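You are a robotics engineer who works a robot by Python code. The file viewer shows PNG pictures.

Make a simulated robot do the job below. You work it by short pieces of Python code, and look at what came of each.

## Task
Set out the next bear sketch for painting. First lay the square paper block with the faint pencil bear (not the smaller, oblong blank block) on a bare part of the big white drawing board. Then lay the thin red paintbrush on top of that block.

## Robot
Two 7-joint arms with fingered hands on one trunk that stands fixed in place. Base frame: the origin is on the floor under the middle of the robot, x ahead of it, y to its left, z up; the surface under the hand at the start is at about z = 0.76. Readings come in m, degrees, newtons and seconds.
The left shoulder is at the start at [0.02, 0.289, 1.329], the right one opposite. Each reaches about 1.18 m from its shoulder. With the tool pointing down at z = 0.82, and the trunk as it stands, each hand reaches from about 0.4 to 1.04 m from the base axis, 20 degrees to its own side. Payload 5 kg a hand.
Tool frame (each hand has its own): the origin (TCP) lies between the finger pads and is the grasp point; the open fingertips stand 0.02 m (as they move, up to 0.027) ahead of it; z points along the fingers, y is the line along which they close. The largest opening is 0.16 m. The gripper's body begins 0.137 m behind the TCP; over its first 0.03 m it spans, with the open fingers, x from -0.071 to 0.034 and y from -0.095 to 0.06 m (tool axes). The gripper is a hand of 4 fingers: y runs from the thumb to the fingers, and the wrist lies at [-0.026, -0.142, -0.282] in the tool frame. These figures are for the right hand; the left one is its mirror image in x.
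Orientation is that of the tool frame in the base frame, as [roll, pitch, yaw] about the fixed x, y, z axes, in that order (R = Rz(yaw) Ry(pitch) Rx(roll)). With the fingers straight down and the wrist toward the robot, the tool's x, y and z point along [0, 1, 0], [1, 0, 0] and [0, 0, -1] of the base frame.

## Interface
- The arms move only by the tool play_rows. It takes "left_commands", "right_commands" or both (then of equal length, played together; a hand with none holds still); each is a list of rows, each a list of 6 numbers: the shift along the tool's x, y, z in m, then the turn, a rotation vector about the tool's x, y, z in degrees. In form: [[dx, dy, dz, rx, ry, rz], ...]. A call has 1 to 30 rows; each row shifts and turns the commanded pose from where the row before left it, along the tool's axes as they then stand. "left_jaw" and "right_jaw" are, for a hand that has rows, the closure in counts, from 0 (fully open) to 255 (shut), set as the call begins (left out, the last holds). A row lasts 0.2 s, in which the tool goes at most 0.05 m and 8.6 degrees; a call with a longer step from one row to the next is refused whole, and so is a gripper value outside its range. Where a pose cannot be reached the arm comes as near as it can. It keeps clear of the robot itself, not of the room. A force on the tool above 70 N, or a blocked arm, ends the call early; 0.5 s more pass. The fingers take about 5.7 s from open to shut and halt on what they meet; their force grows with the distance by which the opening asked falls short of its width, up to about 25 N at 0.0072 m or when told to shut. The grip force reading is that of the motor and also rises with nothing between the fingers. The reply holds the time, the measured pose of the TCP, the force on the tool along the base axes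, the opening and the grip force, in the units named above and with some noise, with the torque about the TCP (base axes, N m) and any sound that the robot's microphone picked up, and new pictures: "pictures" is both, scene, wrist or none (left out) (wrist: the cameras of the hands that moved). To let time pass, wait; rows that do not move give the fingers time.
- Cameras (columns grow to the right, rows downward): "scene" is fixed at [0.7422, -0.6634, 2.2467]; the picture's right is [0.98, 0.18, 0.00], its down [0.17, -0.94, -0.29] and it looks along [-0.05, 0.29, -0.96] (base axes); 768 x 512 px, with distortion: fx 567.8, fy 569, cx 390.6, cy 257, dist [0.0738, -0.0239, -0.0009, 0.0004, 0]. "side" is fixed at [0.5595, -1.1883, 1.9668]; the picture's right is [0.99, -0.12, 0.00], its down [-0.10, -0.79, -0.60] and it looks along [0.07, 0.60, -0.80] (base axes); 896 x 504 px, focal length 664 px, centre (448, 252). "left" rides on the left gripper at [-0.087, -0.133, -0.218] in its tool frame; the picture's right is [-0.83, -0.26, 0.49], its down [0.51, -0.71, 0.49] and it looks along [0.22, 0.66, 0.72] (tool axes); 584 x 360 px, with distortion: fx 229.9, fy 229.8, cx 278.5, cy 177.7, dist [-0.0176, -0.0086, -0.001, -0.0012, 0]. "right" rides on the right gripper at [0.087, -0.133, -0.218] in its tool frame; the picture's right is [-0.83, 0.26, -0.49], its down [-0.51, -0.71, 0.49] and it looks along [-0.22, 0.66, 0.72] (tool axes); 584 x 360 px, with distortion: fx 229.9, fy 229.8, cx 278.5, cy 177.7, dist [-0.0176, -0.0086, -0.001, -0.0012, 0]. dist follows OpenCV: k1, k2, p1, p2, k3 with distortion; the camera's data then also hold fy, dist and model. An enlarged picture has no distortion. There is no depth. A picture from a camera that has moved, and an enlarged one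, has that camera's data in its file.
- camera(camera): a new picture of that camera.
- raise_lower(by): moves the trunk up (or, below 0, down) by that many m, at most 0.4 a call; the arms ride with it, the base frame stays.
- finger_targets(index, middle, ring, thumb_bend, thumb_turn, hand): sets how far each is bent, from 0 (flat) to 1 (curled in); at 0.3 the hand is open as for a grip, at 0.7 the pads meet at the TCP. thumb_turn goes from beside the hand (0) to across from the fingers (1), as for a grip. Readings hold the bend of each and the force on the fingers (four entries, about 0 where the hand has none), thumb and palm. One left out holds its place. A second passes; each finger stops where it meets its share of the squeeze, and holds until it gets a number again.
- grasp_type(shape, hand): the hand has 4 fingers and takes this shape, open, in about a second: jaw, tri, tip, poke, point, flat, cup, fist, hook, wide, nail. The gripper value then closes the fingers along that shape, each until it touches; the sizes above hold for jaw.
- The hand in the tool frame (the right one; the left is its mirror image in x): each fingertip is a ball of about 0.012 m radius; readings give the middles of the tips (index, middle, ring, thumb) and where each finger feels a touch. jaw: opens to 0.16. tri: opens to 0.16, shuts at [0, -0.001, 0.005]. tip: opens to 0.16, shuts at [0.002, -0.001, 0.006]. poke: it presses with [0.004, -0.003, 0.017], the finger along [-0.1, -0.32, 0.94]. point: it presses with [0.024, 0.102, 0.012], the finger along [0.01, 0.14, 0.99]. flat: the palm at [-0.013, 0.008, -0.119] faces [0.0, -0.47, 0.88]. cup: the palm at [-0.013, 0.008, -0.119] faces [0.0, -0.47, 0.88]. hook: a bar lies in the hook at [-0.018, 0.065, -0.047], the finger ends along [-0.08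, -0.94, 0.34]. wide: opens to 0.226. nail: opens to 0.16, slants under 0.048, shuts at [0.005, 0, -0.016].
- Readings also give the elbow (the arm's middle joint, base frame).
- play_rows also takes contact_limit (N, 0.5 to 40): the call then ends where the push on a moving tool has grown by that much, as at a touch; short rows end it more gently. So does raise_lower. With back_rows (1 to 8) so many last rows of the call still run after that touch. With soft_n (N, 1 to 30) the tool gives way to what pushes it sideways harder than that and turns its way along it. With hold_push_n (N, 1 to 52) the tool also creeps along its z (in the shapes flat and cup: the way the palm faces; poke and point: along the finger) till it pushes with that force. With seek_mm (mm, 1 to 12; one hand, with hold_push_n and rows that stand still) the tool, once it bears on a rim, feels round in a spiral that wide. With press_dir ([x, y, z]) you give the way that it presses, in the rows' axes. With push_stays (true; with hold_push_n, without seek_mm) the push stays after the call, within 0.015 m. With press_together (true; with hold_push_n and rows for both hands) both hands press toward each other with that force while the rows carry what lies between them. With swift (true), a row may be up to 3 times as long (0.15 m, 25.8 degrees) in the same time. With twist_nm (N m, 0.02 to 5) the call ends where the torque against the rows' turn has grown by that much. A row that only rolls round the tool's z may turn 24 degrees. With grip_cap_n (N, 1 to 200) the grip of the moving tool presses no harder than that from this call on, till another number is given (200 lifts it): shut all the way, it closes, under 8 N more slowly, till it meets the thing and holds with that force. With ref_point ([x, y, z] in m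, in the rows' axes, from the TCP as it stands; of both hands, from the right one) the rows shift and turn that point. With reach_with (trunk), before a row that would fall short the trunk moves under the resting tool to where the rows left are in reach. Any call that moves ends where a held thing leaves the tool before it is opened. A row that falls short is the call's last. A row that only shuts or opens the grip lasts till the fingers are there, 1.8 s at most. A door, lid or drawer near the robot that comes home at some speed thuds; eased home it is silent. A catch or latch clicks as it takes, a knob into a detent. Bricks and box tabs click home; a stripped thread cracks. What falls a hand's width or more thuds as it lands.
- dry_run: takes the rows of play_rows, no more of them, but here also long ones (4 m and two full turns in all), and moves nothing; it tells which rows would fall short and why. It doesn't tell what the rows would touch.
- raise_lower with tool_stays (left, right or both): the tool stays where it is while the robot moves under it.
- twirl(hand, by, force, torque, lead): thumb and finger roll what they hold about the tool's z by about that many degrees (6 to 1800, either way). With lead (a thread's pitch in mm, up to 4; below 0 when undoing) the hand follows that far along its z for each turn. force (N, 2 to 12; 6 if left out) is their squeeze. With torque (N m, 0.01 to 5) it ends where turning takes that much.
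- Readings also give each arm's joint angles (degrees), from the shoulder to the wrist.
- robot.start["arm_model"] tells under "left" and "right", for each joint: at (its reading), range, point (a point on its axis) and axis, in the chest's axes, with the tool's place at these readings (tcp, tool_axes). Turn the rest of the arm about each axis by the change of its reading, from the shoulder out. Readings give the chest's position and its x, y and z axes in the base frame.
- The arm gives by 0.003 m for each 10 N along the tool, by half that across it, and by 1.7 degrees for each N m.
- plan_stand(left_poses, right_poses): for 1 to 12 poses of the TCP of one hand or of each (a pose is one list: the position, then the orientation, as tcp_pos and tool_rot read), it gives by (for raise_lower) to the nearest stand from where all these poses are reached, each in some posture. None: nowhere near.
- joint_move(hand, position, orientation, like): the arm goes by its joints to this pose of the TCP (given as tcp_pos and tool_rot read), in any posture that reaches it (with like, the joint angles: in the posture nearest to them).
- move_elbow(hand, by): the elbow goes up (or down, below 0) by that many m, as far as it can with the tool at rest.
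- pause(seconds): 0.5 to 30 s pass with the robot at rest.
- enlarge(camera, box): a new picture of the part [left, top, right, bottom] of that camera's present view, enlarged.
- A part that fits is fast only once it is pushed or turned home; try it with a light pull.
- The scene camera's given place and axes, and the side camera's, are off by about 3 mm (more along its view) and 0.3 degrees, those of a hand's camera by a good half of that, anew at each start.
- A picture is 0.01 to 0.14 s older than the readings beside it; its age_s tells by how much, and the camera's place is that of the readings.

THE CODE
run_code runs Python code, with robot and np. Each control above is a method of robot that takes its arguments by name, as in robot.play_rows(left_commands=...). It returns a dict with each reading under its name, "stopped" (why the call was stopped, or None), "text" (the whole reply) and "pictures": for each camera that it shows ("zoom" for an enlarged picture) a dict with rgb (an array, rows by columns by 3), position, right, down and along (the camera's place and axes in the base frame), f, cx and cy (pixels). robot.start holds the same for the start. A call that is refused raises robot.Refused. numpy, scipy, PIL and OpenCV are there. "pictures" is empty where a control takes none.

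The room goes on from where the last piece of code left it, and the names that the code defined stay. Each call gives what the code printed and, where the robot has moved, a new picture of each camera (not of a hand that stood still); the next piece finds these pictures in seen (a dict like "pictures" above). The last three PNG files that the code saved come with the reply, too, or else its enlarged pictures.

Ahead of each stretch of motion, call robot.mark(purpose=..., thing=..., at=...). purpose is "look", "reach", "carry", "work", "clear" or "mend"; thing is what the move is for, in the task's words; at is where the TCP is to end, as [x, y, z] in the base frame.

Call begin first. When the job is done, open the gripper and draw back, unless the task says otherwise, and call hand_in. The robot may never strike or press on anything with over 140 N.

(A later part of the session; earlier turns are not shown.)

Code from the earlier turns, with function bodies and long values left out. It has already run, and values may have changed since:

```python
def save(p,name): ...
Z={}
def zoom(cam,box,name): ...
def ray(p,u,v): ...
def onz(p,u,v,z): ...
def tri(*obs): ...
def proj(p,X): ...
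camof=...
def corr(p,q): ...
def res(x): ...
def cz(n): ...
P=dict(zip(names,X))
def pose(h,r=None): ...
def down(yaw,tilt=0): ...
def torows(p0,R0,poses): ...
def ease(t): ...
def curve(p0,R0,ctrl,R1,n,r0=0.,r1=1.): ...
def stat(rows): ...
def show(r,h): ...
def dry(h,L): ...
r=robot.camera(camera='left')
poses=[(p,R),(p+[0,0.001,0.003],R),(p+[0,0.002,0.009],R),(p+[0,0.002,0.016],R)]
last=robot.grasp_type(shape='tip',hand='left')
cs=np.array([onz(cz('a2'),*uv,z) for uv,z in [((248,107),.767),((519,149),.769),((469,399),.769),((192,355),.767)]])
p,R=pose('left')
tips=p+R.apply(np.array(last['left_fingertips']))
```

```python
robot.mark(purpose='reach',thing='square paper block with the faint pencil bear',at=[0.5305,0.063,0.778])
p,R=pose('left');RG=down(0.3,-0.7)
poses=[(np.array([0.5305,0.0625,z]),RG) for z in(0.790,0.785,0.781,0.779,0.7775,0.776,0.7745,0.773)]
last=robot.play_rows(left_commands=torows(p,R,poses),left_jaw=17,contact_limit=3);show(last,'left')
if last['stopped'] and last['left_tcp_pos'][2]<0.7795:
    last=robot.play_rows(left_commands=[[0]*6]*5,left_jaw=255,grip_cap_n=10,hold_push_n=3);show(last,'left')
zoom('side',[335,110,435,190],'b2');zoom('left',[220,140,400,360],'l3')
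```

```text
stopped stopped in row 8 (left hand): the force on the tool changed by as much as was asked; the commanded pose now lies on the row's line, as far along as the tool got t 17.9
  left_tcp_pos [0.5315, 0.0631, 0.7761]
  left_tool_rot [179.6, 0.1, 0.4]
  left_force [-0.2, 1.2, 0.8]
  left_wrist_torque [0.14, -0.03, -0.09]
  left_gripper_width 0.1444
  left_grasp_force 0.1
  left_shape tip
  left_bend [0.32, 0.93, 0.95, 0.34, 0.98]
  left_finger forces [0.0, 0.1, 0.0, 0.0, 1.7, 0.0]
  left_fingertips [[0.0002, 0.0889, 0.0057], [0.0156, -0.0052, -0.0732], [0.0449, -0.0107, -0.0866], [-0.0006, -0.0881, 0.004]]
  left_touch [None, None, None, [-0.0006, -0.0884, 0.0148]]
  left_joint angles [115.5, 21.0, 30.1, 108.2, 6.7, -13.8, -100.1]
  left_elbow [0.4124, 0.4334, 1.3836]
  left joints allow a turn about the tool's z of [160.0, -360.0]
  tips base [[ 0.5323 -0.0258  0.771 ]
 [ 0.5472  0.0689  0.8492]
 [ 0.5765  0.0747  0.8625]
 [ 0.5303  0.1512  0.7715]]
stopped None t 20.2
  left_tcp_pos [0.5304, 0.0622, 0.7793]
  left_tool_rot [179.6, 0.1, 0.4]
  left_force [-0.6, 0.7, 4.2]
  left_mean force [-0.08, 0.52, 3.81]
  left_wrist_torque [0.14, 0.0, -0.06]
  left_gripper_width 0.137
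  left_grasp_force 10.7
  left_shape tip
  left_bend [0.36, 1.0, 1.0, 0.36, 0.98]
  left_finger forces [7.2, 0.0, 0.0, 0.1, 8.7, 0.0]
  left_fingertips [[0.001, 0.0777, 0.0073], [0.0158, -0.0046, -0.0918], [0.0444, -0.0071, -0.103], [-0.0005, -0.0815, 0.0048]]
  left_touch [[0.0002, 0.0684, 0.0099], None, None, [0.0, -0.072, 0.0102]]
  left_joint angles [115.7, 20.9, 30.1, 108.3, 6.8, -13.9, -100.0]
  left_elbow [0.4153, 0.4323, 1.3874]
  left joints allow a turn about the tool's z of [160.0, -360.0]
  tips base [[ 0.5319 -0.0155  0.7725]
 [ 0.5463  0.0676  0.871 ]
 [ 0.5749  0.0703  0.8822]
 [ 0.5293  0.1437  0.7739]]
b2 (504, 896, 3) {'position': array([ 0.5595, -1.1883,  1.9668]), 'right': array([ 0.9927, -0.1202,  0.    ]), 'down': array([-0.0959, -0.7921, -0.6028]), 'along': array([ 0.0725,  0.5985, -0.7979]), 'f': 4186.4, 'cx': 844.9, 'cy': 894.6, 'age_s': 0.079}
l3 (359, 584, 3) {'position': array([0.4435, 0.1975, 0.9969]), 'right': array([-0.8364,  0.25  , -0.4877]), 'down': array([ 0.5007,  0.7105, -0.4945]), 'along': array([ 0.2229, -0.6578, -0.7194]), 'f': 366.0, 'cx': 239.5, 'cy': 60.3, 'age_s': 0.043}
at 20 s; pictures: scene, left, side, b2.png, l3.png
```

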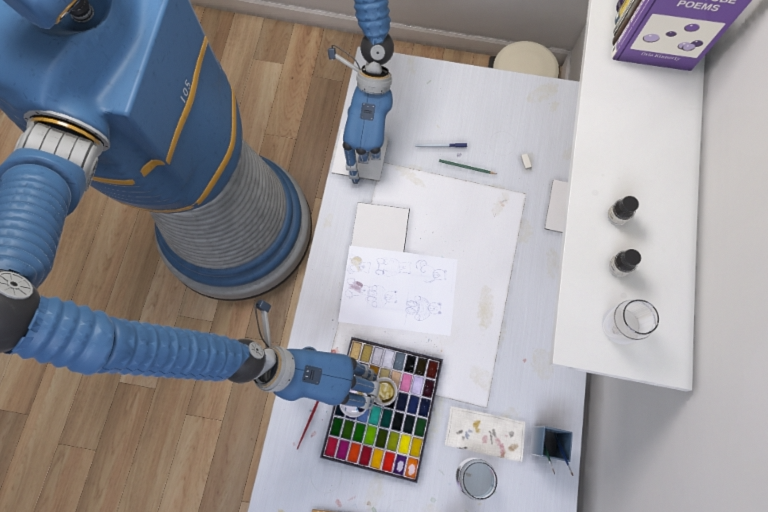

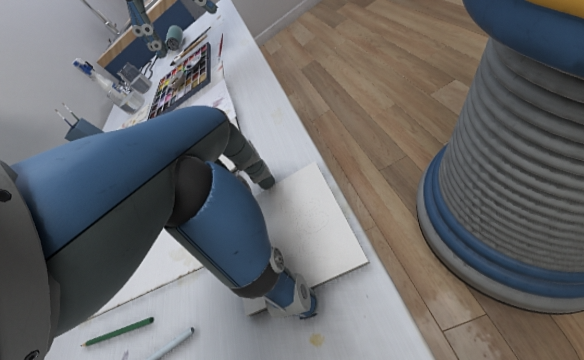

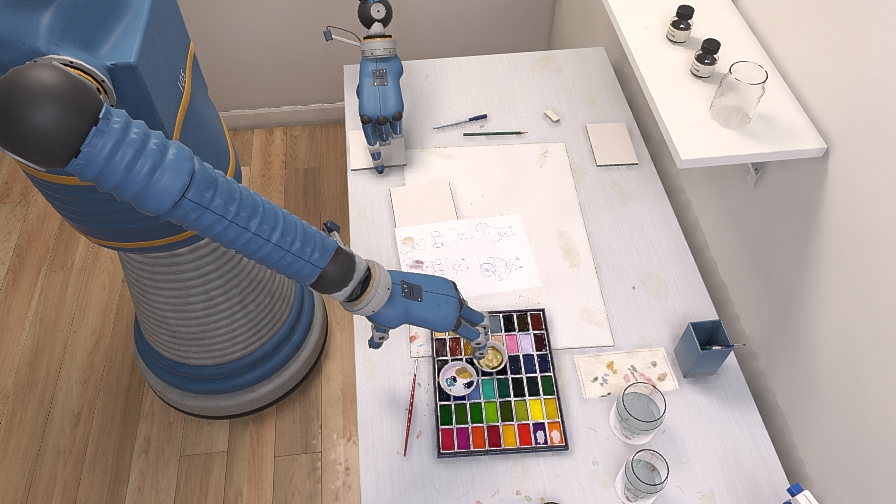

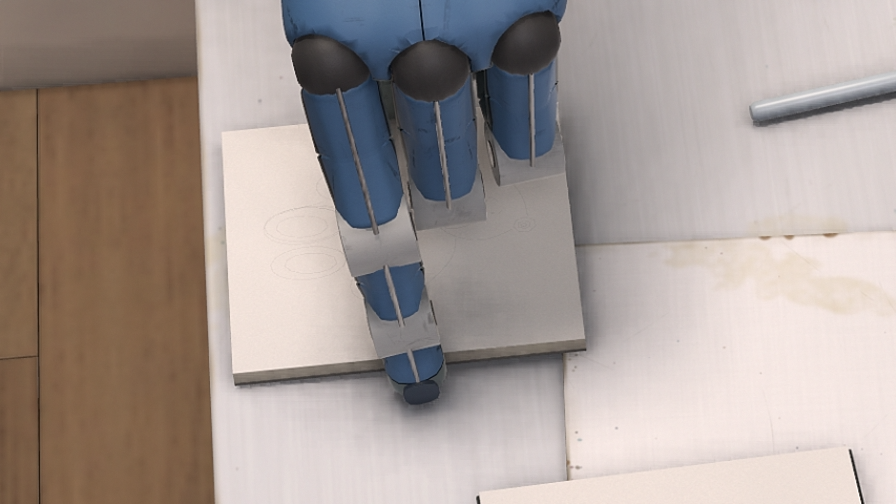

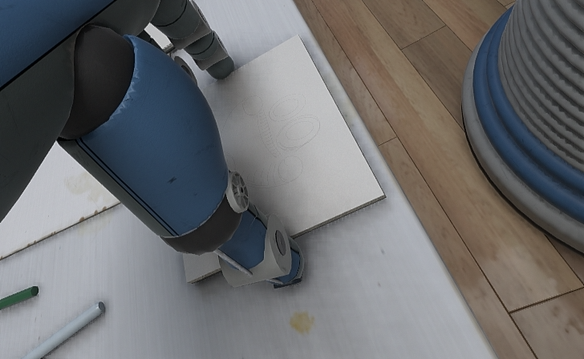

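```python
robot.mark(purpose='carry',thing='square paper block with the faint pencil bear',at=[0.81,-0.072,0.78])
p,R=pose('left')
poses=[(p+[0,0,z],R) for z in(0.002,0.005,0.009,0.014,0.018,0.021)]
last=robot.play_rows(left_commands=torows(p,R,poses));show(last,'left')
zoom('side',[335,105,435,185],'b2');zoom('left',[220,140,400,360],'l3')
print(dry('left',[(0.7,0.02,0.803,0,-.4),(0.81,-0.072,0.80,0,-.4),(0.81,-0.072,0.775,0,-.4)]))
print(dry('left',[(0.7,0.02,0.803,0,-.4),(0.825,-0.075,0.80,0,-.4),(0.825,-0.075,0.775,0,-.4)]))
```

```text
stopped None t 21.8
  left_tcp_pos [0.5315, 0.0621, 0.7968]
  left_tool_rot [179.2, 0.1, 0.4]
  left_force [0.2, 0.1, -1.7]
  left_wrist_torque [0.03, 0.0, 0.02]
  left_gripper_width 0.1333
  left_grasp_force 9.5
  left_shape tip
  left_bend [0.37, 1.0, 1.0, 0.36, 0.98]
  left_finger forces [7.9, 0.1, 0.1, 0.0, 7.5, 0.0]
  left_fingertips [[0.0001, 0.0775, 0.0061], [0.0158, -0.0046, -0.0918], [0.0444, -0.0071, -0.103], [-0.0002, -0.0812, 0.0054]]
  left_touch [[-0.0003, 0.0681, 0.0098], None, None, [-0.0008, -0.0706, 0.0096]]
  left_joint angles [117.8, 21.3, 30.1, 109.3, 6.8, -14.7, -99.1]
  left_elbow [0.4083, 0.436, 1.3974]
  left joints allow a turn about the tool's z of [160.0, -360.0]
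  tips base [[ 0.5321 -0.0155  0.7918]
 [ 0.5474  0.0681  0.8885]
 [ 0.576   0.0709  0.8996]
 [ 0.5307  0.1432  0.7903]]
b2 (504, 896, 3) {'position': array([ 0.5595, -1.1883,  1.9668]), 'right': array([ 0.9927, -0.1202,  0.    ]), 'down': array([-0.0959, -0.7921, -0.6028]), 'along': array([ 0.0725,  0.5985, -0.7979]), 'f': 4186.4, 'cx': 844.9, 'cy': 926.1, 'age_s': 0.089}
l3 (359, 584, 3) {'position': array([0.4431, 0.1971, 1.0131]), 'right': array([-0.8356,  0.2473, -0.4905]), 'down': array([ 0.502 ,  0.7064, -0.4991]), 'along': array([ 0.223 , -0.6632, -0.7144]), 'f': 366.0, 'cx': 239.5, 'cy': 60.3, 'age_s': 0.019}
every row is in reach
left hand would fall short: row 2, 3 (row 2: the arm is stretched; short by 0.006 m and 0.0 degrees; the last pose is in reach with the trunk moved by -0.1 m; with reach_with the robot looks for a place from which the rows are in reach)
at 22 s; pictures: scene, left, side, b2.png, l3.png
```

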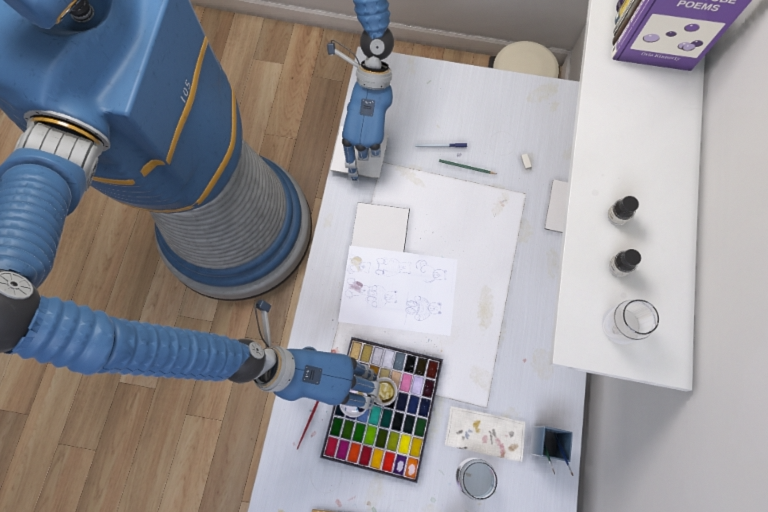

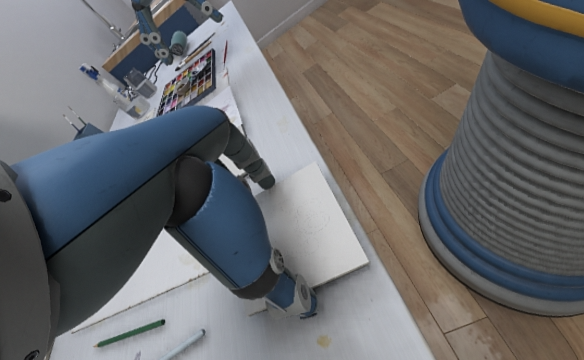

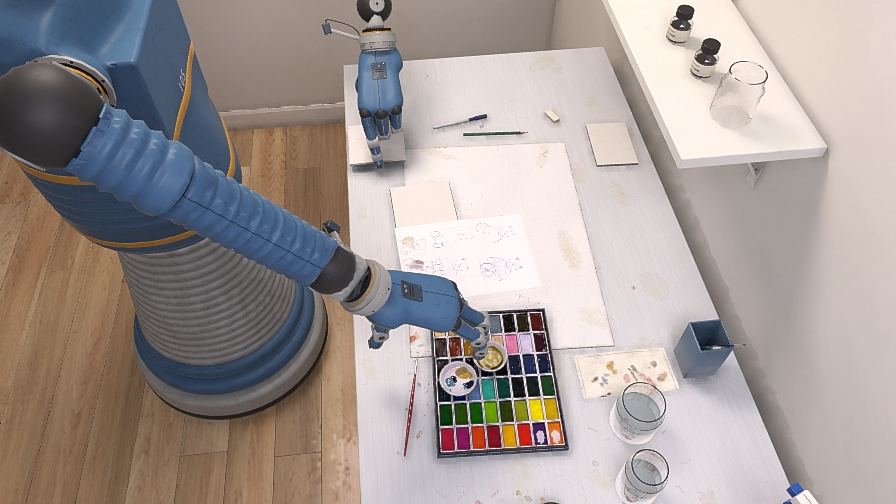

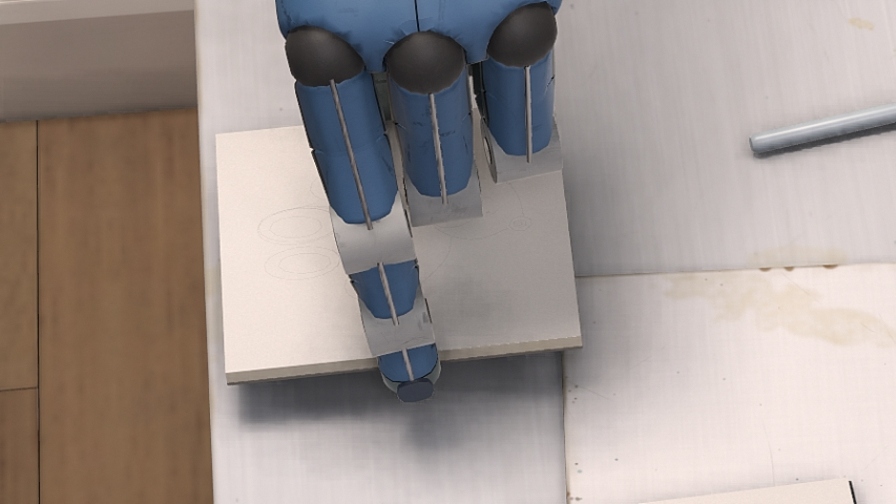

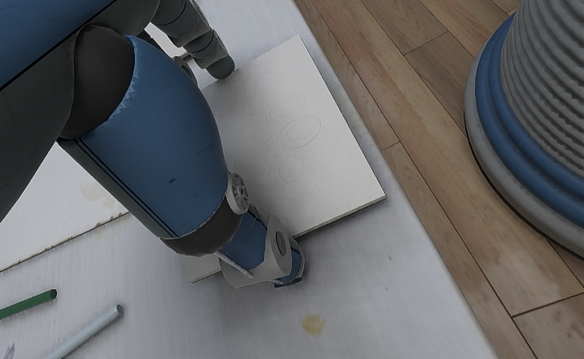

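```python
robot.mark(purpose='carry',thing='square paper block with the faint pencil bear',at=[0.803,-0.072,0.781])
p,R=pose('left');RP=down(2,-0.4)
rows=torows(p,R,curve(p,R,[[0.57,0.03,0.82],[0.78,-0.01,0.82],[0.803,-0.072,0.793]],RP,18));print(stat(rows))
t=robot.dry_run(left_commands=rows)['text'];print(t)
if 'every row is in reach' in t:
    last=robot.play_rows(left_commands=rows);show(last,'left')
zoom('side',[440,130,580,235],'b2');zoom('left',[180,120,420,360],'l3');zoom('scene',[390,165,520,275],'a2')
```

```text
(18, np.float64(0.03370181723443444), np.float64(0.14572675617395814))
every row is in reach
left fingertips at the last pose, as now bent (base frame): [[0.805, -0.148, 0.79], [0.818, -0.066, 0.887], [0.847, -0.061, 0.898], [0.8, 0.01, 0.79]]
stopped None t 25.9
  left_tcp_pos [0.8047, -0.0734, 0.7938]
  left_tool_rot [179.7, -0.2, 2.0]
  left_force [-0.1, 0.3, -1.6]
  left_wrist_torque [0.01, 0.0, -0.01]
  left_gripper_width 0.1333
  left_grasp_force 9.4
  left_shape tip
  left_bend [0.37, 1.0, 1.0, 0.36, 0.98]
  left_finger forces [8.0, 0.1, 0.0, 0.1, 7.5, 0.0]
  left_fingertips [[0.0001, 0.0775, 0.0061], [0.0158, -0.0046, -0.0918], [0.0444, -0.0071, -0.103], [-0.0002, -0.0812, 0.0054]]
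  left_touch [[0.0, 0.0675, 0.0107], None, None, [-0.0007, -0.0713, 0.0105]]
  left_joint angles [95.4, -5.9, 30.7, 37.3, 8.8, -52.0, -86.1]
  left_elbow [0.4629, 0.2235, 1.2403]
  left joints allow a turn about the tool's z of [0.0, -60.0]
  tips base [[ 0.8075 -0.1509  0.7881]
 [ 0.82   -0.0678  0.8856]
 [ 0.8484 -0.0642  0.8969]
 [ 0.8017  0.0077  0.788 ]]
b2 (504, 896, 3) {'position': array([ 0.5595, -1.1883,  1.9668]), 'right': array([ 0.9927, -0.1202,  0.    ]), 'down': array([-0.0959, -0.7921, -0.6028]), 'along': array([ 0.0725,  0.5985, -0.7979]), 'f': 3189.6, 'cx': 150.4, 'cy': 585.6, 'age_s': 0.072}
l3 (359, 584, 3) {'position': array([0.7124, 0.0576, 1.0114]), 'right': array([-0.8404,  0.2271, -0.4921]), 'down': array([ 0.4837,  0.7237, -0.4922]), 'along': array([ 0.2444, -0.6517, -0.7181]), 'f': 334.5, 'cx': 258.3, 'cy': 84.8, 'age_s': 0.036}
a2 (512, 768, 3) {'position': array([ 0.7422, -0.6634,  2.2467]), 'right': array([0.9837, 0.1798, 0.    ]), 'down': array([ 0.1721, -0.9413, -0.2905]), 'along': array([-0.0522,  0.2857, -0.9569]), 'f': 2655.4, 'cx': 83.9, 'cy': 428.1, 'age_s': 0.076}
at 26 s; pictures: scene, left, side, b2.png, l3.png, a2.png
```

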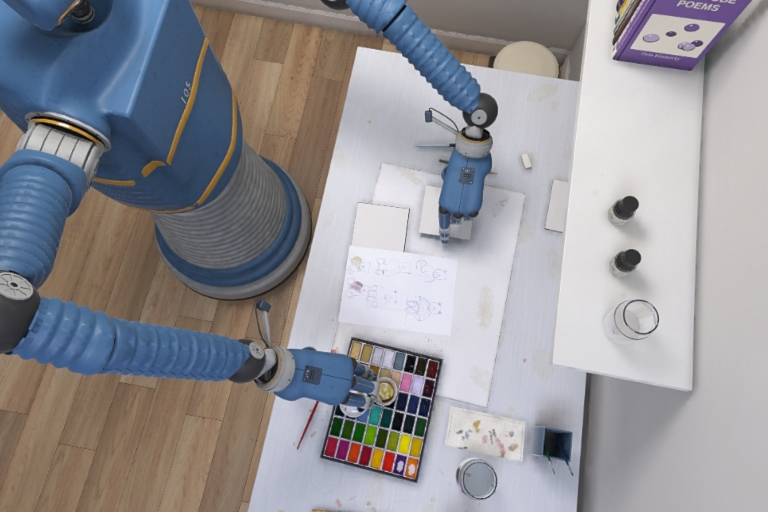

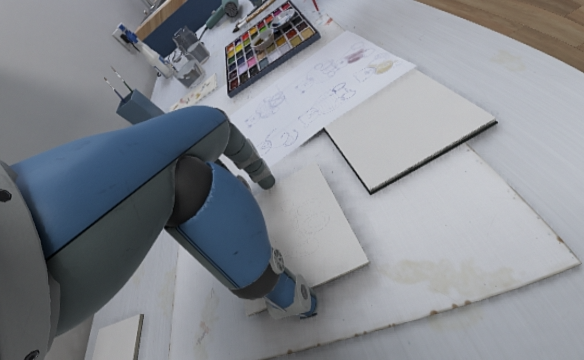

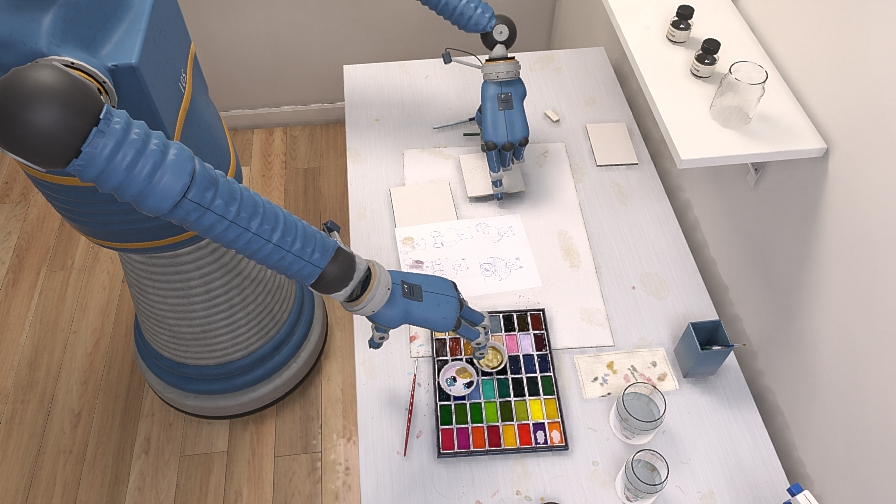

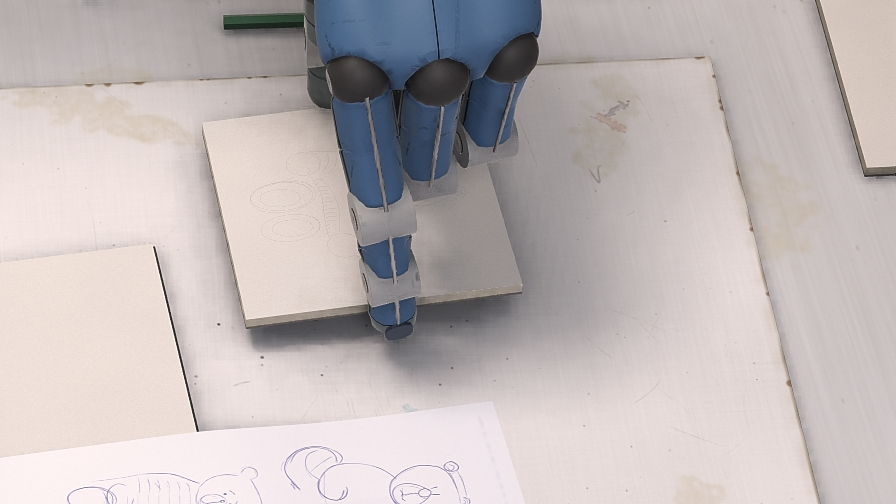

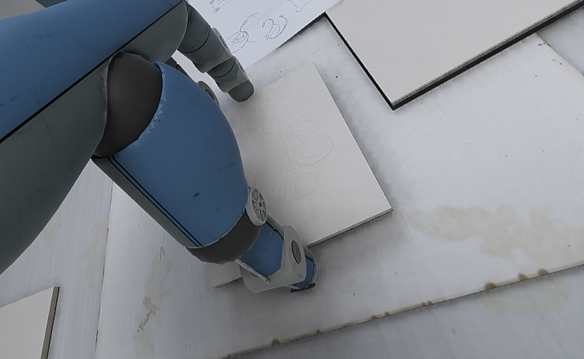

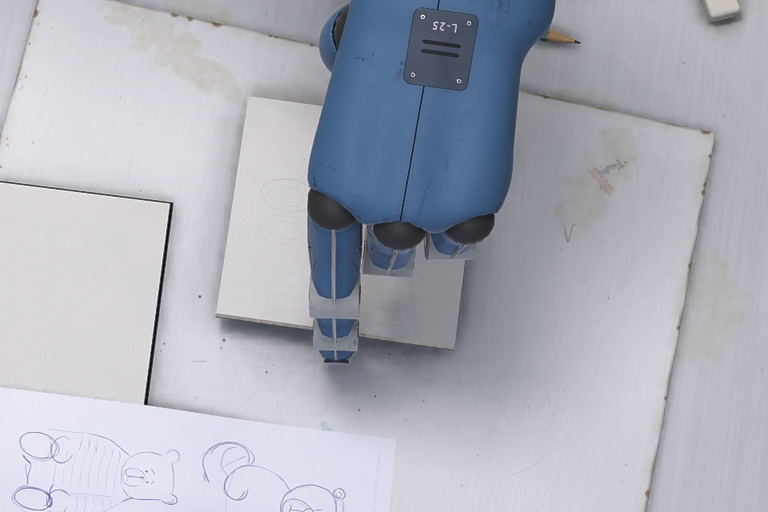

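```python
p,R=pose('left')
poses=[(np.array([p[0],p[1],z]),R) for z in(0.790,0.786,0.7835,0.782,0.7805,0.779,0.7775,0.776,0.7745)]
last=robot.play_rows(left_commands=torows(p,R,poses),contact_limit=3);show(last,'left')
zoom('side',[440,130,580,235],'b2')
```

```text
stopped stopped in row 8 (left hand): the force on the tool changed by as much as was asked; the commanded pose now lies on the row's line, as far along as the tool got t 28.0
  left_tcp_pos [0.8042, -0.0719, 0.782]
  left_tool_rot [179.7, -0.4, 2.1]
  left_force [0.2, 0.1, -0.5]
  left_wrist_torque [-0.01, -0.02, -0.02]
  left_gripper_width 0.1342
  left_grasp_force 4.8
  left_shape tip
  left_bend [0.37, 0.97, 0.99, 0.36, 0.98]
  left_finger forces [3.9, 0.0, 0.1, 0.0, 3.7, 0.1]
  left_fingertips [[-0.0005, 0.0783, 0.0056], [0.0159, -0.0055, -0.084], [0.0449, -0.0089, -0.0972], [-0.0001, -0.0822, 0.0053]]
  left_touch [[0.0008, 0.0681, 0.01], None, None, [0.0001, -0.0722, 0.01]]
  left_joint angles [94.3, -6.1, 30.7, 36.6, 8.7, -51.5, -86.6]
  left_elbow [0.4655, 0.2222, 1.2309]
  left joints allow a turn about the tool's z of [0.0, -60.0]
  tips base [[ 0.8066 -0.1502  0.7768]
 [ 0.8193 -0.0654  0.8661]
 [ 0.848  -0.0609  0.8795]
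 [ 0.8011  0.0102  0.7763]]
b2 (504, 896, 3) {'position': array([ 0.5595, -1.1883,  1.9668]), 'right': array([ 0.9927, -0.1202,  0.    ]), 'down': array([-0.0959, -0.7921, -0.6028]), 'along': array([ 0.0725,  0.5985, -0.7979]), 'f': 3189.6, 'cx': 150.4, 'cy': 585.6, 'age_s': 0.069}
at 28 s; pictures: scene, left, side, b2.png
```

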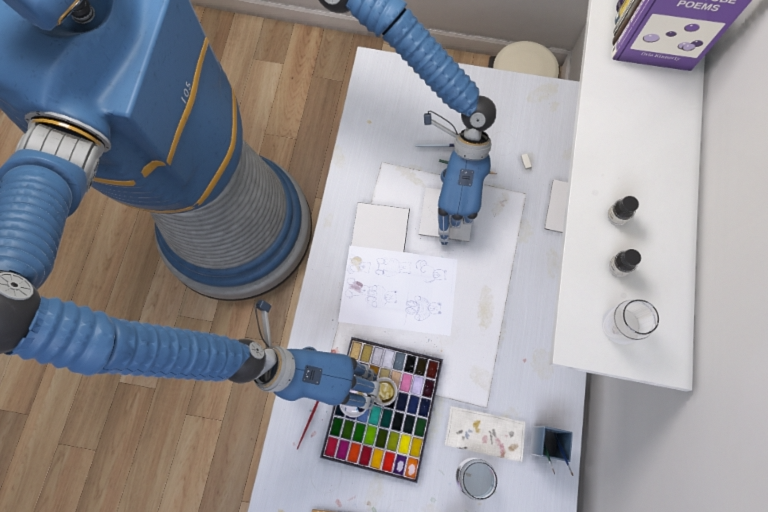

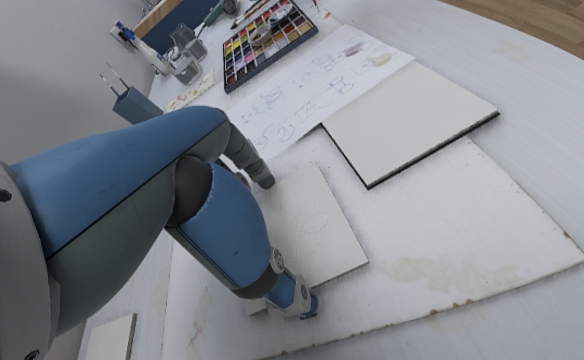

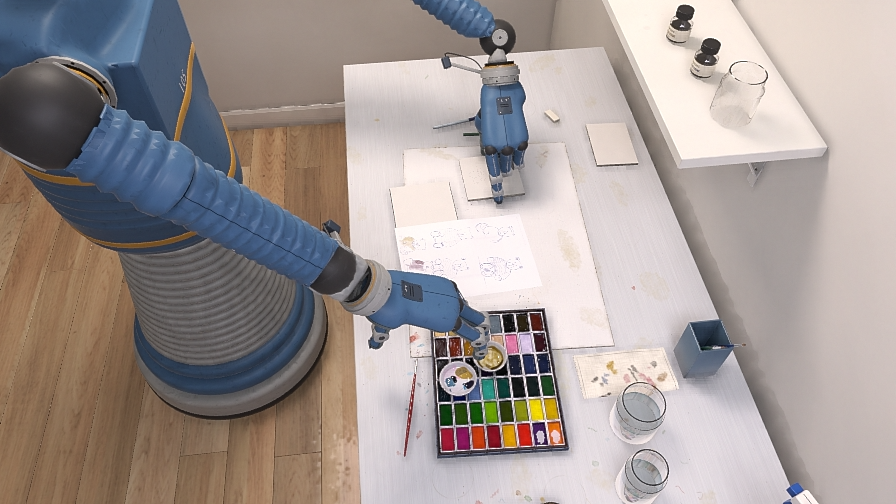

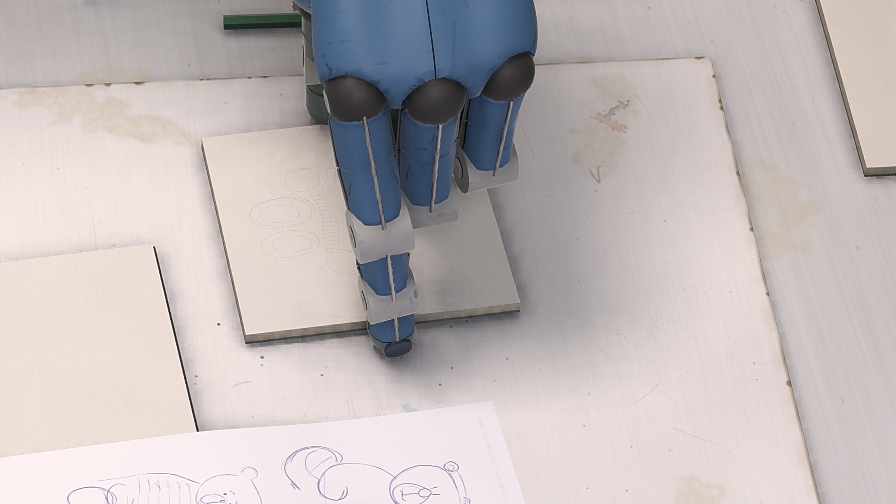

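```python
robot.mark(purpose='clear',thing='square paper block with the faint pencil bear',at=[0.62,0.26,0.92])
p,R=pose('left')
poses=[(p,R),(p+[0,0,0.001],R)]+curve(p+[0,0,0.001],R,[p+[0,0,0.09],[0.76,0.0,0.92],[0.62,0.26,0.92]],down(30),17,r0=0.2)
rows=torows(p,R,poses);print(stat(rows))
t=robot.dry_run(left_commands=rows)['text'];print(t)
if 'every row is in reach' in t:
    last=robot.play_rows(left_commands=rows,left_jaw=0);show(last,'left')
zoom('side',[440,130,580,235],'b2');zoom('scene',[390,165,520,275],'a2');zoom('side',[380,290,520,470],'f2')
```

```text
(19, np.float64(0.04530721190330611), np.float64(3.275997351128934))
every row is in reach
left fingertips at the last pose, as now bent (base frame): [[0.658, 0.194, 0.913], [0.631, 0.274, 1.003], [0.654, 0.292, 1.016], [0.578, 0.333, 0.914]]
stopped None t 34.0
  left_tcp_pos [0.6188, 0.2621, 0.9166]
  left_tool_rot [179.6, 0.0, 29.9]
  left_force [0.7, 1.3, -1.4]
  left_wrist_torque [-0.07, 0.03, 0.02]
  left_gripper_width 0.1485
  left_grasp_force 0.1
  left_shape tip
  left_bend [0.31, 0.93, 0.95, 0.34, 0.97]
  left_finger forces [0.0, 0.1, 0.1, 0.0, 0.1, 0.0]
  left_fingertips [[-0.0001, 0.0889, 0.0047], [0.0158, -0.0059, -0.0734], [0.0455, -0.0106, -0.0878], [0.0006, -0.094, 0.0029]]
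  left_joint angles [138.7, 34.3, 12.9, 109.5, 7.0, -19.1, -83.3]
  left_elbow [0.291, 0.5367, 1.4876]
  left joints allow a turn about the tool's z of [160.0, -360.0]
  tips base [[0.663  0.185  0.9125]
 [0.6293 0.2755 0.99  ]
 [0.6527 0.2945 1.0043]
 [0.5725 0.3439 0.913 ]]
b2 (504, 896, 3) {'position': array([ 0.5595, -1.1883,  1.9668]), 'right': array([ 0.9927, -0.1202,  0.    ]), 'down': array([-0.0959, -0.7921, -0.6028]), 'along': array([ 0.0725,  0.5985, -0.7979]), 'f': 3189.6, 'cx': 150.4, 'cy': 585.6, 'age_s': 0.085}
a2 (512, 768, 3) {'position': array([ 0.7422, -0.6634,  2.2467]), 'right': array([0.9837, 0.1798, 0.    ]), 'down': array([ 0.1721, -0.9413, -0.2905]), 'along': array([-0.0522,  0.2857, -0.9569]), 'f': 2655.4, 'cx': 83.9, 'cy': 428.1, 'age_s': 0.069}
f2 (504, 896, 3) {'position': array([ 0.5595, -1.1883,  1.9668]), 'right': array([ 0.9927, -0.1202,  0.    ]), 'down': array([-0.0959, -0.7921, -0.6028]), 'along': array([ 0.0725,  0.5985, -0.7979]), 'f': 1860.6, 'cx': 442.4, 'cy': -106.4, 'age_s': 0.065}
at 35 s; pictures: scene, left, side, b2.png, a2.png, f2.png
```

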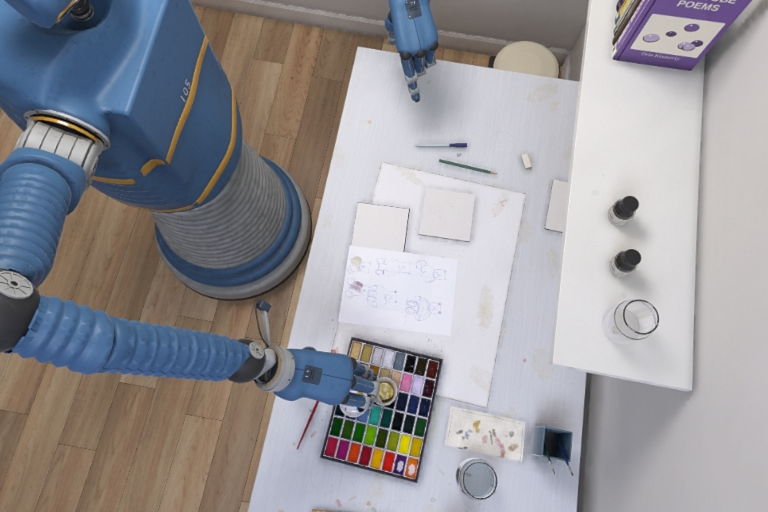

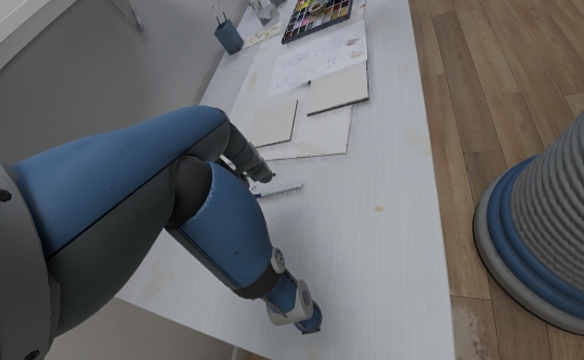

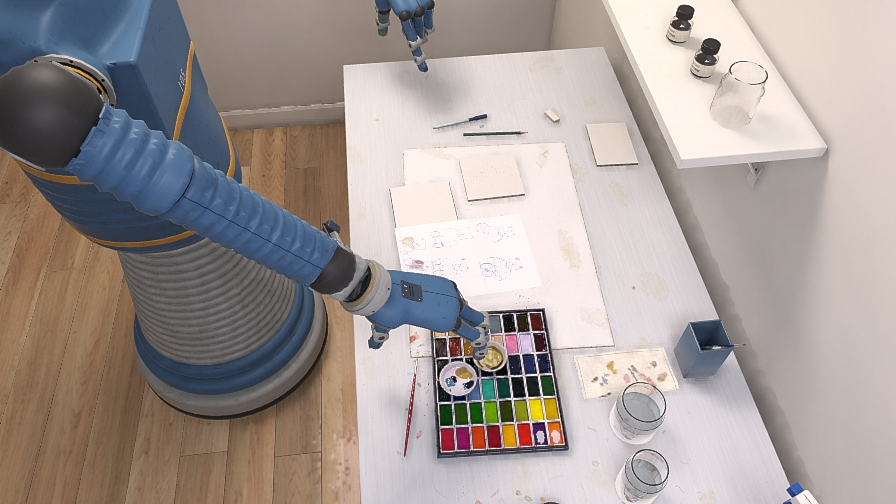

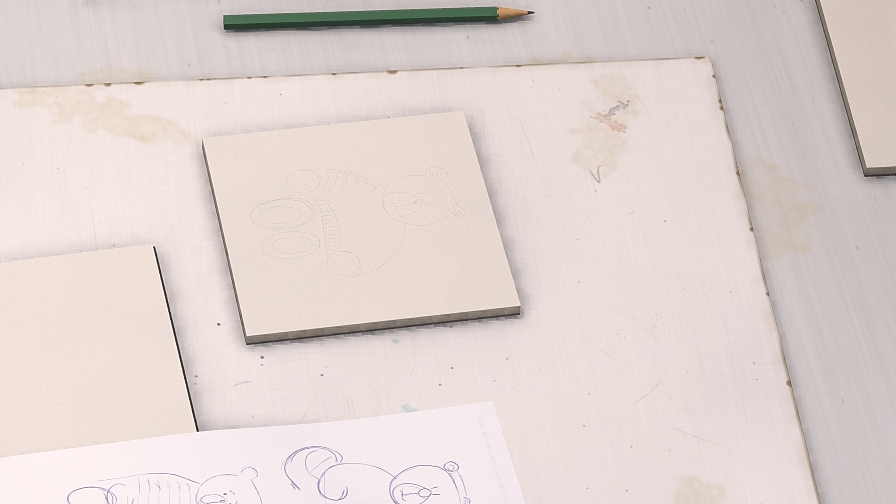

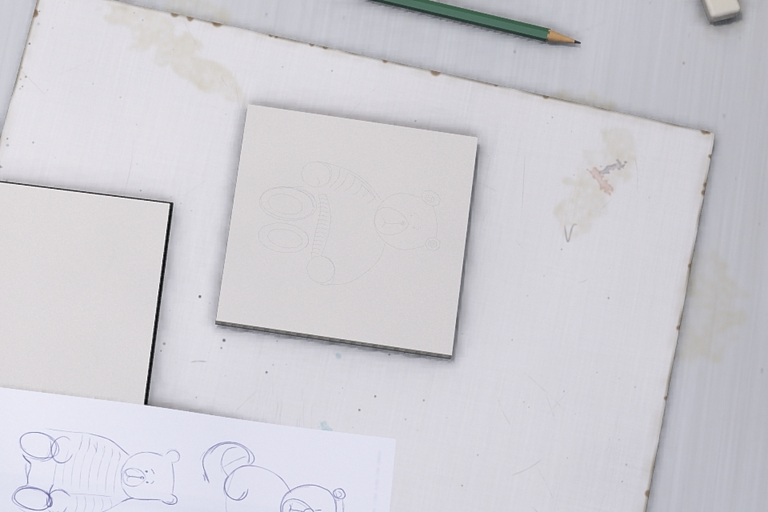

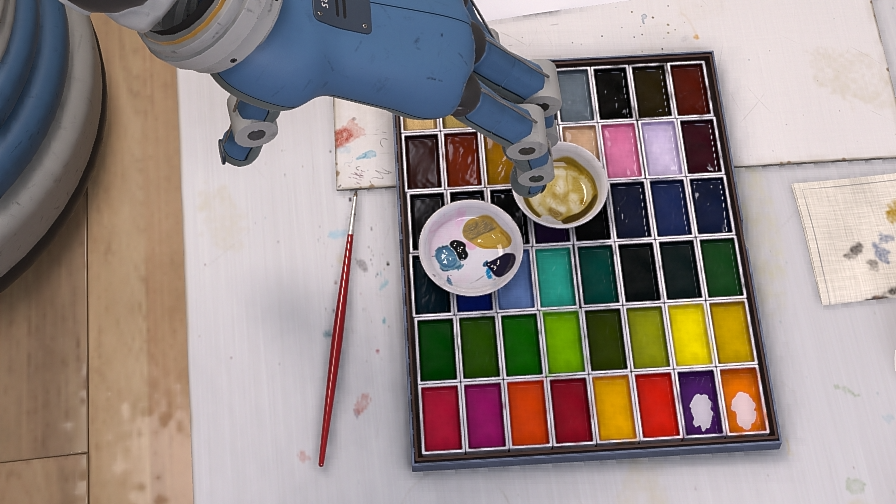

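```python
camof.update(r2='R',f2='D')
BC=np.array([tri((cz('a2'),*a),(cz('b2'),*b))[0] for a,b in[((248,104),(202,139)),((478,137),(464,111)),((452,355),(520,306)),((216,321),(246,335))]]);print(BC,BC.mean(0))
print('box corner top',tri((cz('g'),447,497),(cz('f'),519,443),(cz('r2'),453,198)))
print('dish',tri((cz('g'),572,152),(cz('f'),531,115),(cz('r1'),231,62)))
print('box edge',onz(cz('f'),497,10,.778),onz(cz('f'),508,240,.778))
for k,uv in[('brushend',(419,323)),('ferrule',(165,128)),('brushtip',(109,84))]:print(k,P[k],onz(cz('r2'),*uv,P[k][2]),onz(Z['r2'],*uv,P[k][2]))
ax=P['brushtip']-P['brushend'];yawb=np.degrees(np.arctan2(ax[1],ax[0]));G=P['brushend']+0.48*ax;print(yawb,G)
robot.mark(purpose='reach',thing='thin red paintbrush',at=[float(G[0]),float(G[1]),0.76])
last=robot.grasp_type(shape='nail',hand='right')
p,R=pose('right');RB=down(yawb)
T=np.array([G[0],G[1],0.815])-RB.apply([0.005,0,0])
rows=torows(p,R,curve(p,R,[[T[0],T[1],0.875],T],RB,22));print(stat(rows))
t=robot.dry_run(right_commands=rows)['text'];print(t)
if 'every row is in reach' in t:
    last=robot.play_rows(right_commands=rows,right_jaw=222);show(last,'right')
zoom('side',[360,340,480,470],'f2');zoom('scene',[260,365,370,465],'g2');zoom('right',[200,150,420,350],'r3')
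```

```text
[[ 0.7328 -0.0022  0.7678]
 [ 0.8729  0.0012  0.7685]
 [ 0.8764 -0.1385  0.7682]
 [ 0.7365 -0.1437  0.7709]] [ 0.8047 -0.0708  0.7688]
box corner top (array([ 0.5941, -0.7545,  0.7742]), [0.0006, 0.0012, 0.0015])
dish (array([ 0.6157, -0.6107,  0.7835]), [0.0126, 0.0054, 0.0081])
box edge [ 0.6059 -0.5453  0.778 ] [ 0.5983 -0.6624  0.778 ]
brushend [ 0.5344 -0.7456  0.7647] [ 0.5321 -0.7453  0.7647] [ 0.533  -0.7446  0.7647]
ferrule [ 0.5685 -0.5806  0.763 ] [ 0.5657 -0.5812  0.763 ] [ 0.5666 -0.5806  0.763 ]
brushtip [ 0.5758 -0.5459  0.7605] [ 0.574  -0.5468  0.7605] [ 0.5749 -0.5462  0.7605]
78.31097336897318 [ 0.5543 -0.6497  0.7627]
(22, np.float64(0.009379282305361853), np.float64(0.8313923323928111))
every row is in reach
right fingertips at the last pose, as now bent (base frame): [[0.643, -0.671, 0.813], [0.544, -0.669, 0.887], [0.533, -0.696, 0.903], [0.462, -0.636, 0.814]]
stopped None t 42.1
  right_tcp_pos [0.552, -0.6537, 0.8161]
  right_tool_rot [179.9, 0.3, 78.7]
  right_force [0.0, 1.7, 0.0]
  right_wrist_torque [0.0, -0.03, 0.01]
  right_gripper_width 0.0201
  right_grasp_force 0.1
  right_shape nail
  right_bend [0.72, 0.93, 0.95, 0.52, 1.0]
  right_finger forces [0.0, 0.0, 0.0, 0.0, 0.0, 0.0]
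  right_fingertips [[0.0067, 0.0218, -0.0147], [-0.0161, -0.0051, -0.074], [-0.0452, -0.0111, -0.0868], [0.0033, -0.0238, -0.0171]]
  right_joint angles [152.3, 52.2, -23.2, 112.0, 7.5, 12.5, -54.0]
  right_elbow [0.1708, -0.6507, 1.4479]
  right joints allow a turn about the tool's z of [360.0, -180.0]
  tips base [[ 0.5747 -0.6513  0.8308]
 [ 0.5438 -0.6681  0.8902]
 [ 0.5322 -0.6954  0.9031]
 [ 0.5293 -0.6457  0.8331]]
f2 (504, 896, 3) {'position': array([ 0.5595, -1.1883,  1.9668]), 'right': array([ 0.9927, -0.1202,  0.    ]), 'down': array([-0.0959, -0.7921, -0.6028]), 'along': array([ 0.0725,  0.5985, -0.7979]), 'f': 2576.2, 'cx': 556.6, 'cy': -341.2, 'age_s': 0.081}
g2 (512, 768, 3) {'position': array([ 0.7422, -0.6634,  2.2467]), 'right': array([0.9837, 0.1798, 0.    ]), 'down': array([ 0.1721, -0.9413, -0.2905]), 'along': array([-0.0522,  0.2857, -0.9569]), 'f': 2945.7, 'cx': 773.9, 'cy': -556.1, 'age_s': 0.085}
r3 (359, 584, 3) {'position': array([ 0.4393, -0.5435,  1.0334]), 'right': array([ 0.0905, -0.8677,  0.4888]), 'down': array([-0.7949, -0.3586, -0.4895]), 'along': array([ 0.6   , -0.3442, -0.7222]), 'f': 401.6, 'cx': 234.0, 'cy': 48.6, 'age_s': 0.047}
at 43 s; pictures: scene, right, side, f2.png, g2.png, r3.png
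```

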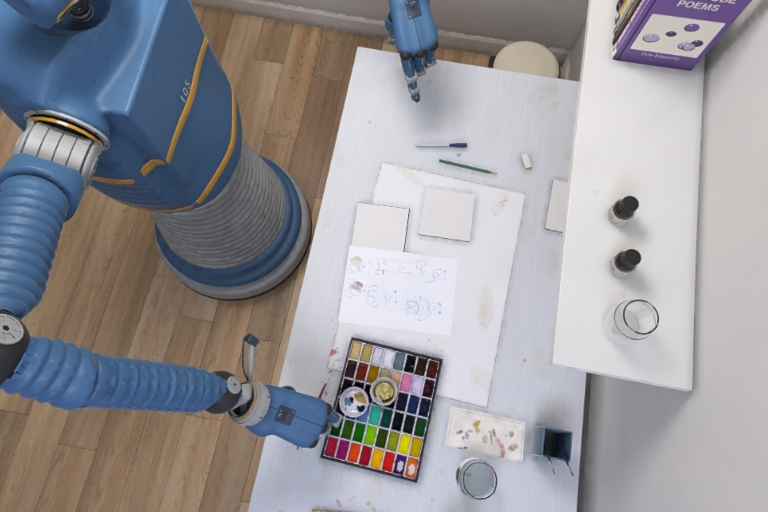

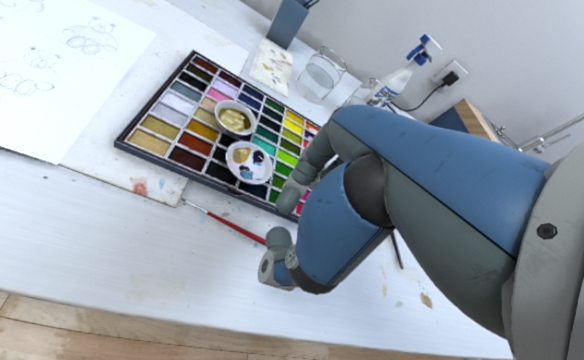

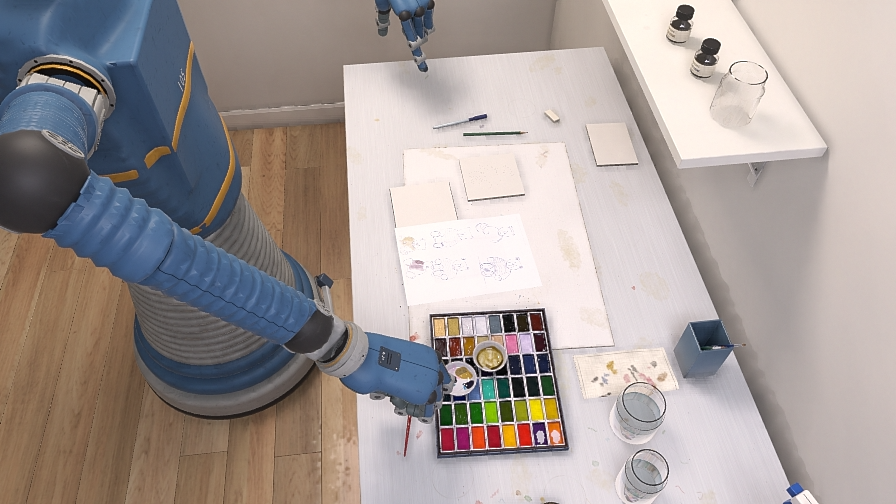

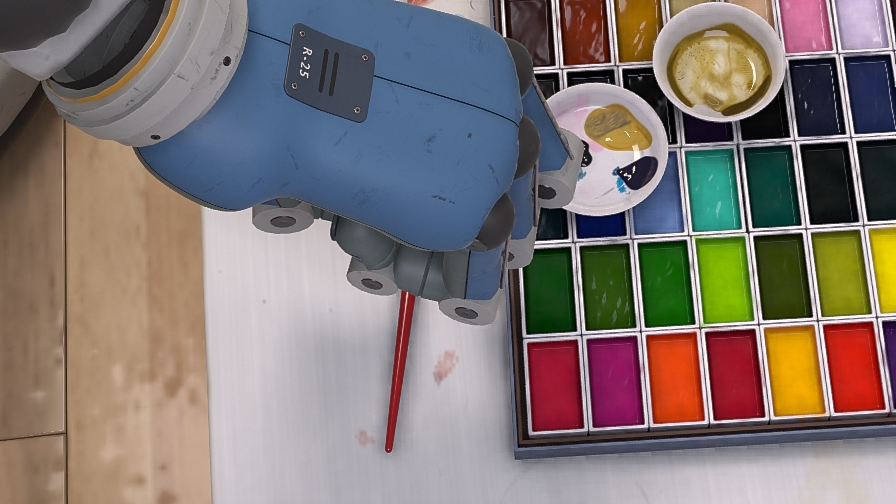

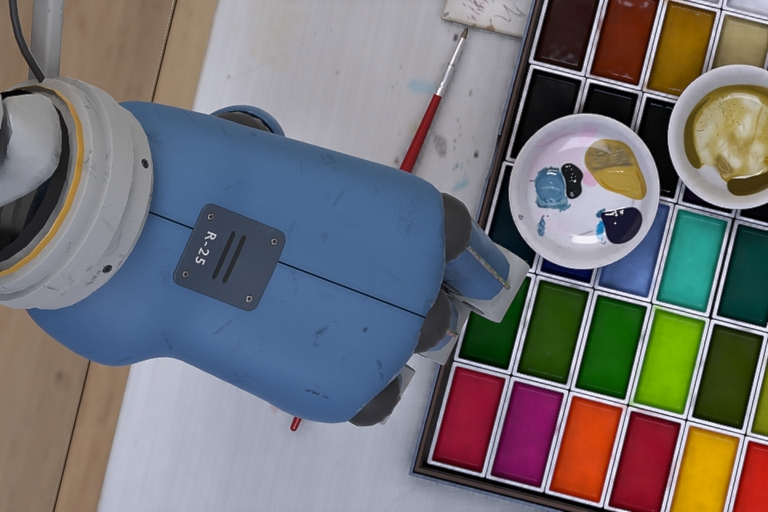

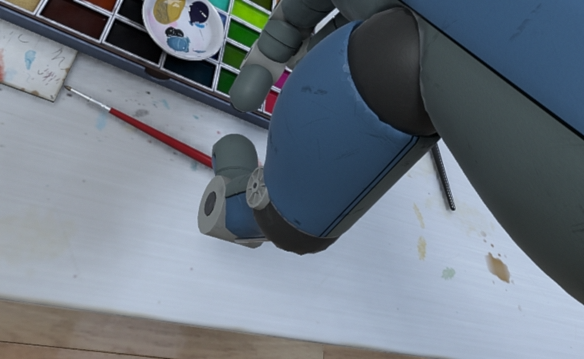

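```python
camof.update(g2='S',r3='R',r4='R',r5='R',f3='D')
zoom('right',[255,130,355,230],'r4');zoom('right',[100,120,300,250],'r5');zoom('side',[415,365,475,425],'f3')
p,R=pose('right')
def ontool(pic,u,v,x):
    o,d=ray(pic,u,v);o=R.inv().apply(o-p);d=R.inv().apply(d);return o+d*(x-o[0])/d[0]
print('PIP idx',ontool(cz('f2'),549,191,0.001),'ring PIP',ontool(cz('f2'),466,312,-0.058))
print(proj(Z['r4'],p+R.apply(last['right_fingertips'][0])))
for k,uv in[('ferrule',(110,110)),('brushtip',(65,86))]:print(k,P[k],onz(Z['r3'],*uv,P[k][2]))
print(onz(Z['r3'],210,161,.7635))
print(tri((cz('g2'),437,95),(cz('f'),427.5,99),(Z['r3'],110,110),(Z['r2'],165,128)))
```

```text
r4 (359, 584, 3) {'position': array([ 0.4393, -0.5435,  1.0333]), 'right': array([ 0.0905, -0.8677,  0.4887]), 'down': array([-0.7949, -0.3586, -0.4896]), 'along': array([ 0.6   , -0.3442, -0.7222]), 'f': 822.7, 'cx': 196.4, 'cy': 171.0, 'age_s': 0.031}
r5 (359, 584, 3) {'position': array([ 0.4393, -0.5435,  1.0333]), 'right': array([ 0.0905, -0.8677,  0.4887]), 'down': array([-0.7949, -0.3586, -0.4896]), 'along': array([ 0.6   , -0.3442, -0.7222]), 'f': 625.2, 'cx': 509.1, 'cy': 158.7, 'age_s': 0.037}
f3 (504, 896, 3) {'position': array([ 0.5595, -1.1883,  1.9668]), 'right': array([ 0.9927, -0.1202,  0.    ]), 'down': array([-0.0959, -0.7921, -0.6028]), 'along': array([ 0.0725,  0.5985, -0.7979]), 'f': 5581.8, 'cx': 473.2, 'cy': -949.2, 'age_s': 0.081}
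PIP idx [ 0.001   0.0696 -0.0417] ring PIP [-0.058   0.0363 -0.0345]
[[217.6923 264.8843]]
ferrule [ 0.5685 -0.5806  0.763 ] [ 0.5678 -0.5809  0.763 ]
brushtip [ 0.5758 -0.5459  0.7605] [ 0.5761 -0.547   0.7605]
[ 0.5523 -0.6628  0.7635]
(array([ 0.568 , -0.5806,  0.7624]), [0.0004, 0.0008, 0.0004, 0.0012])
at 46 s; pictures: r4.png, r5.png, f3.png
```

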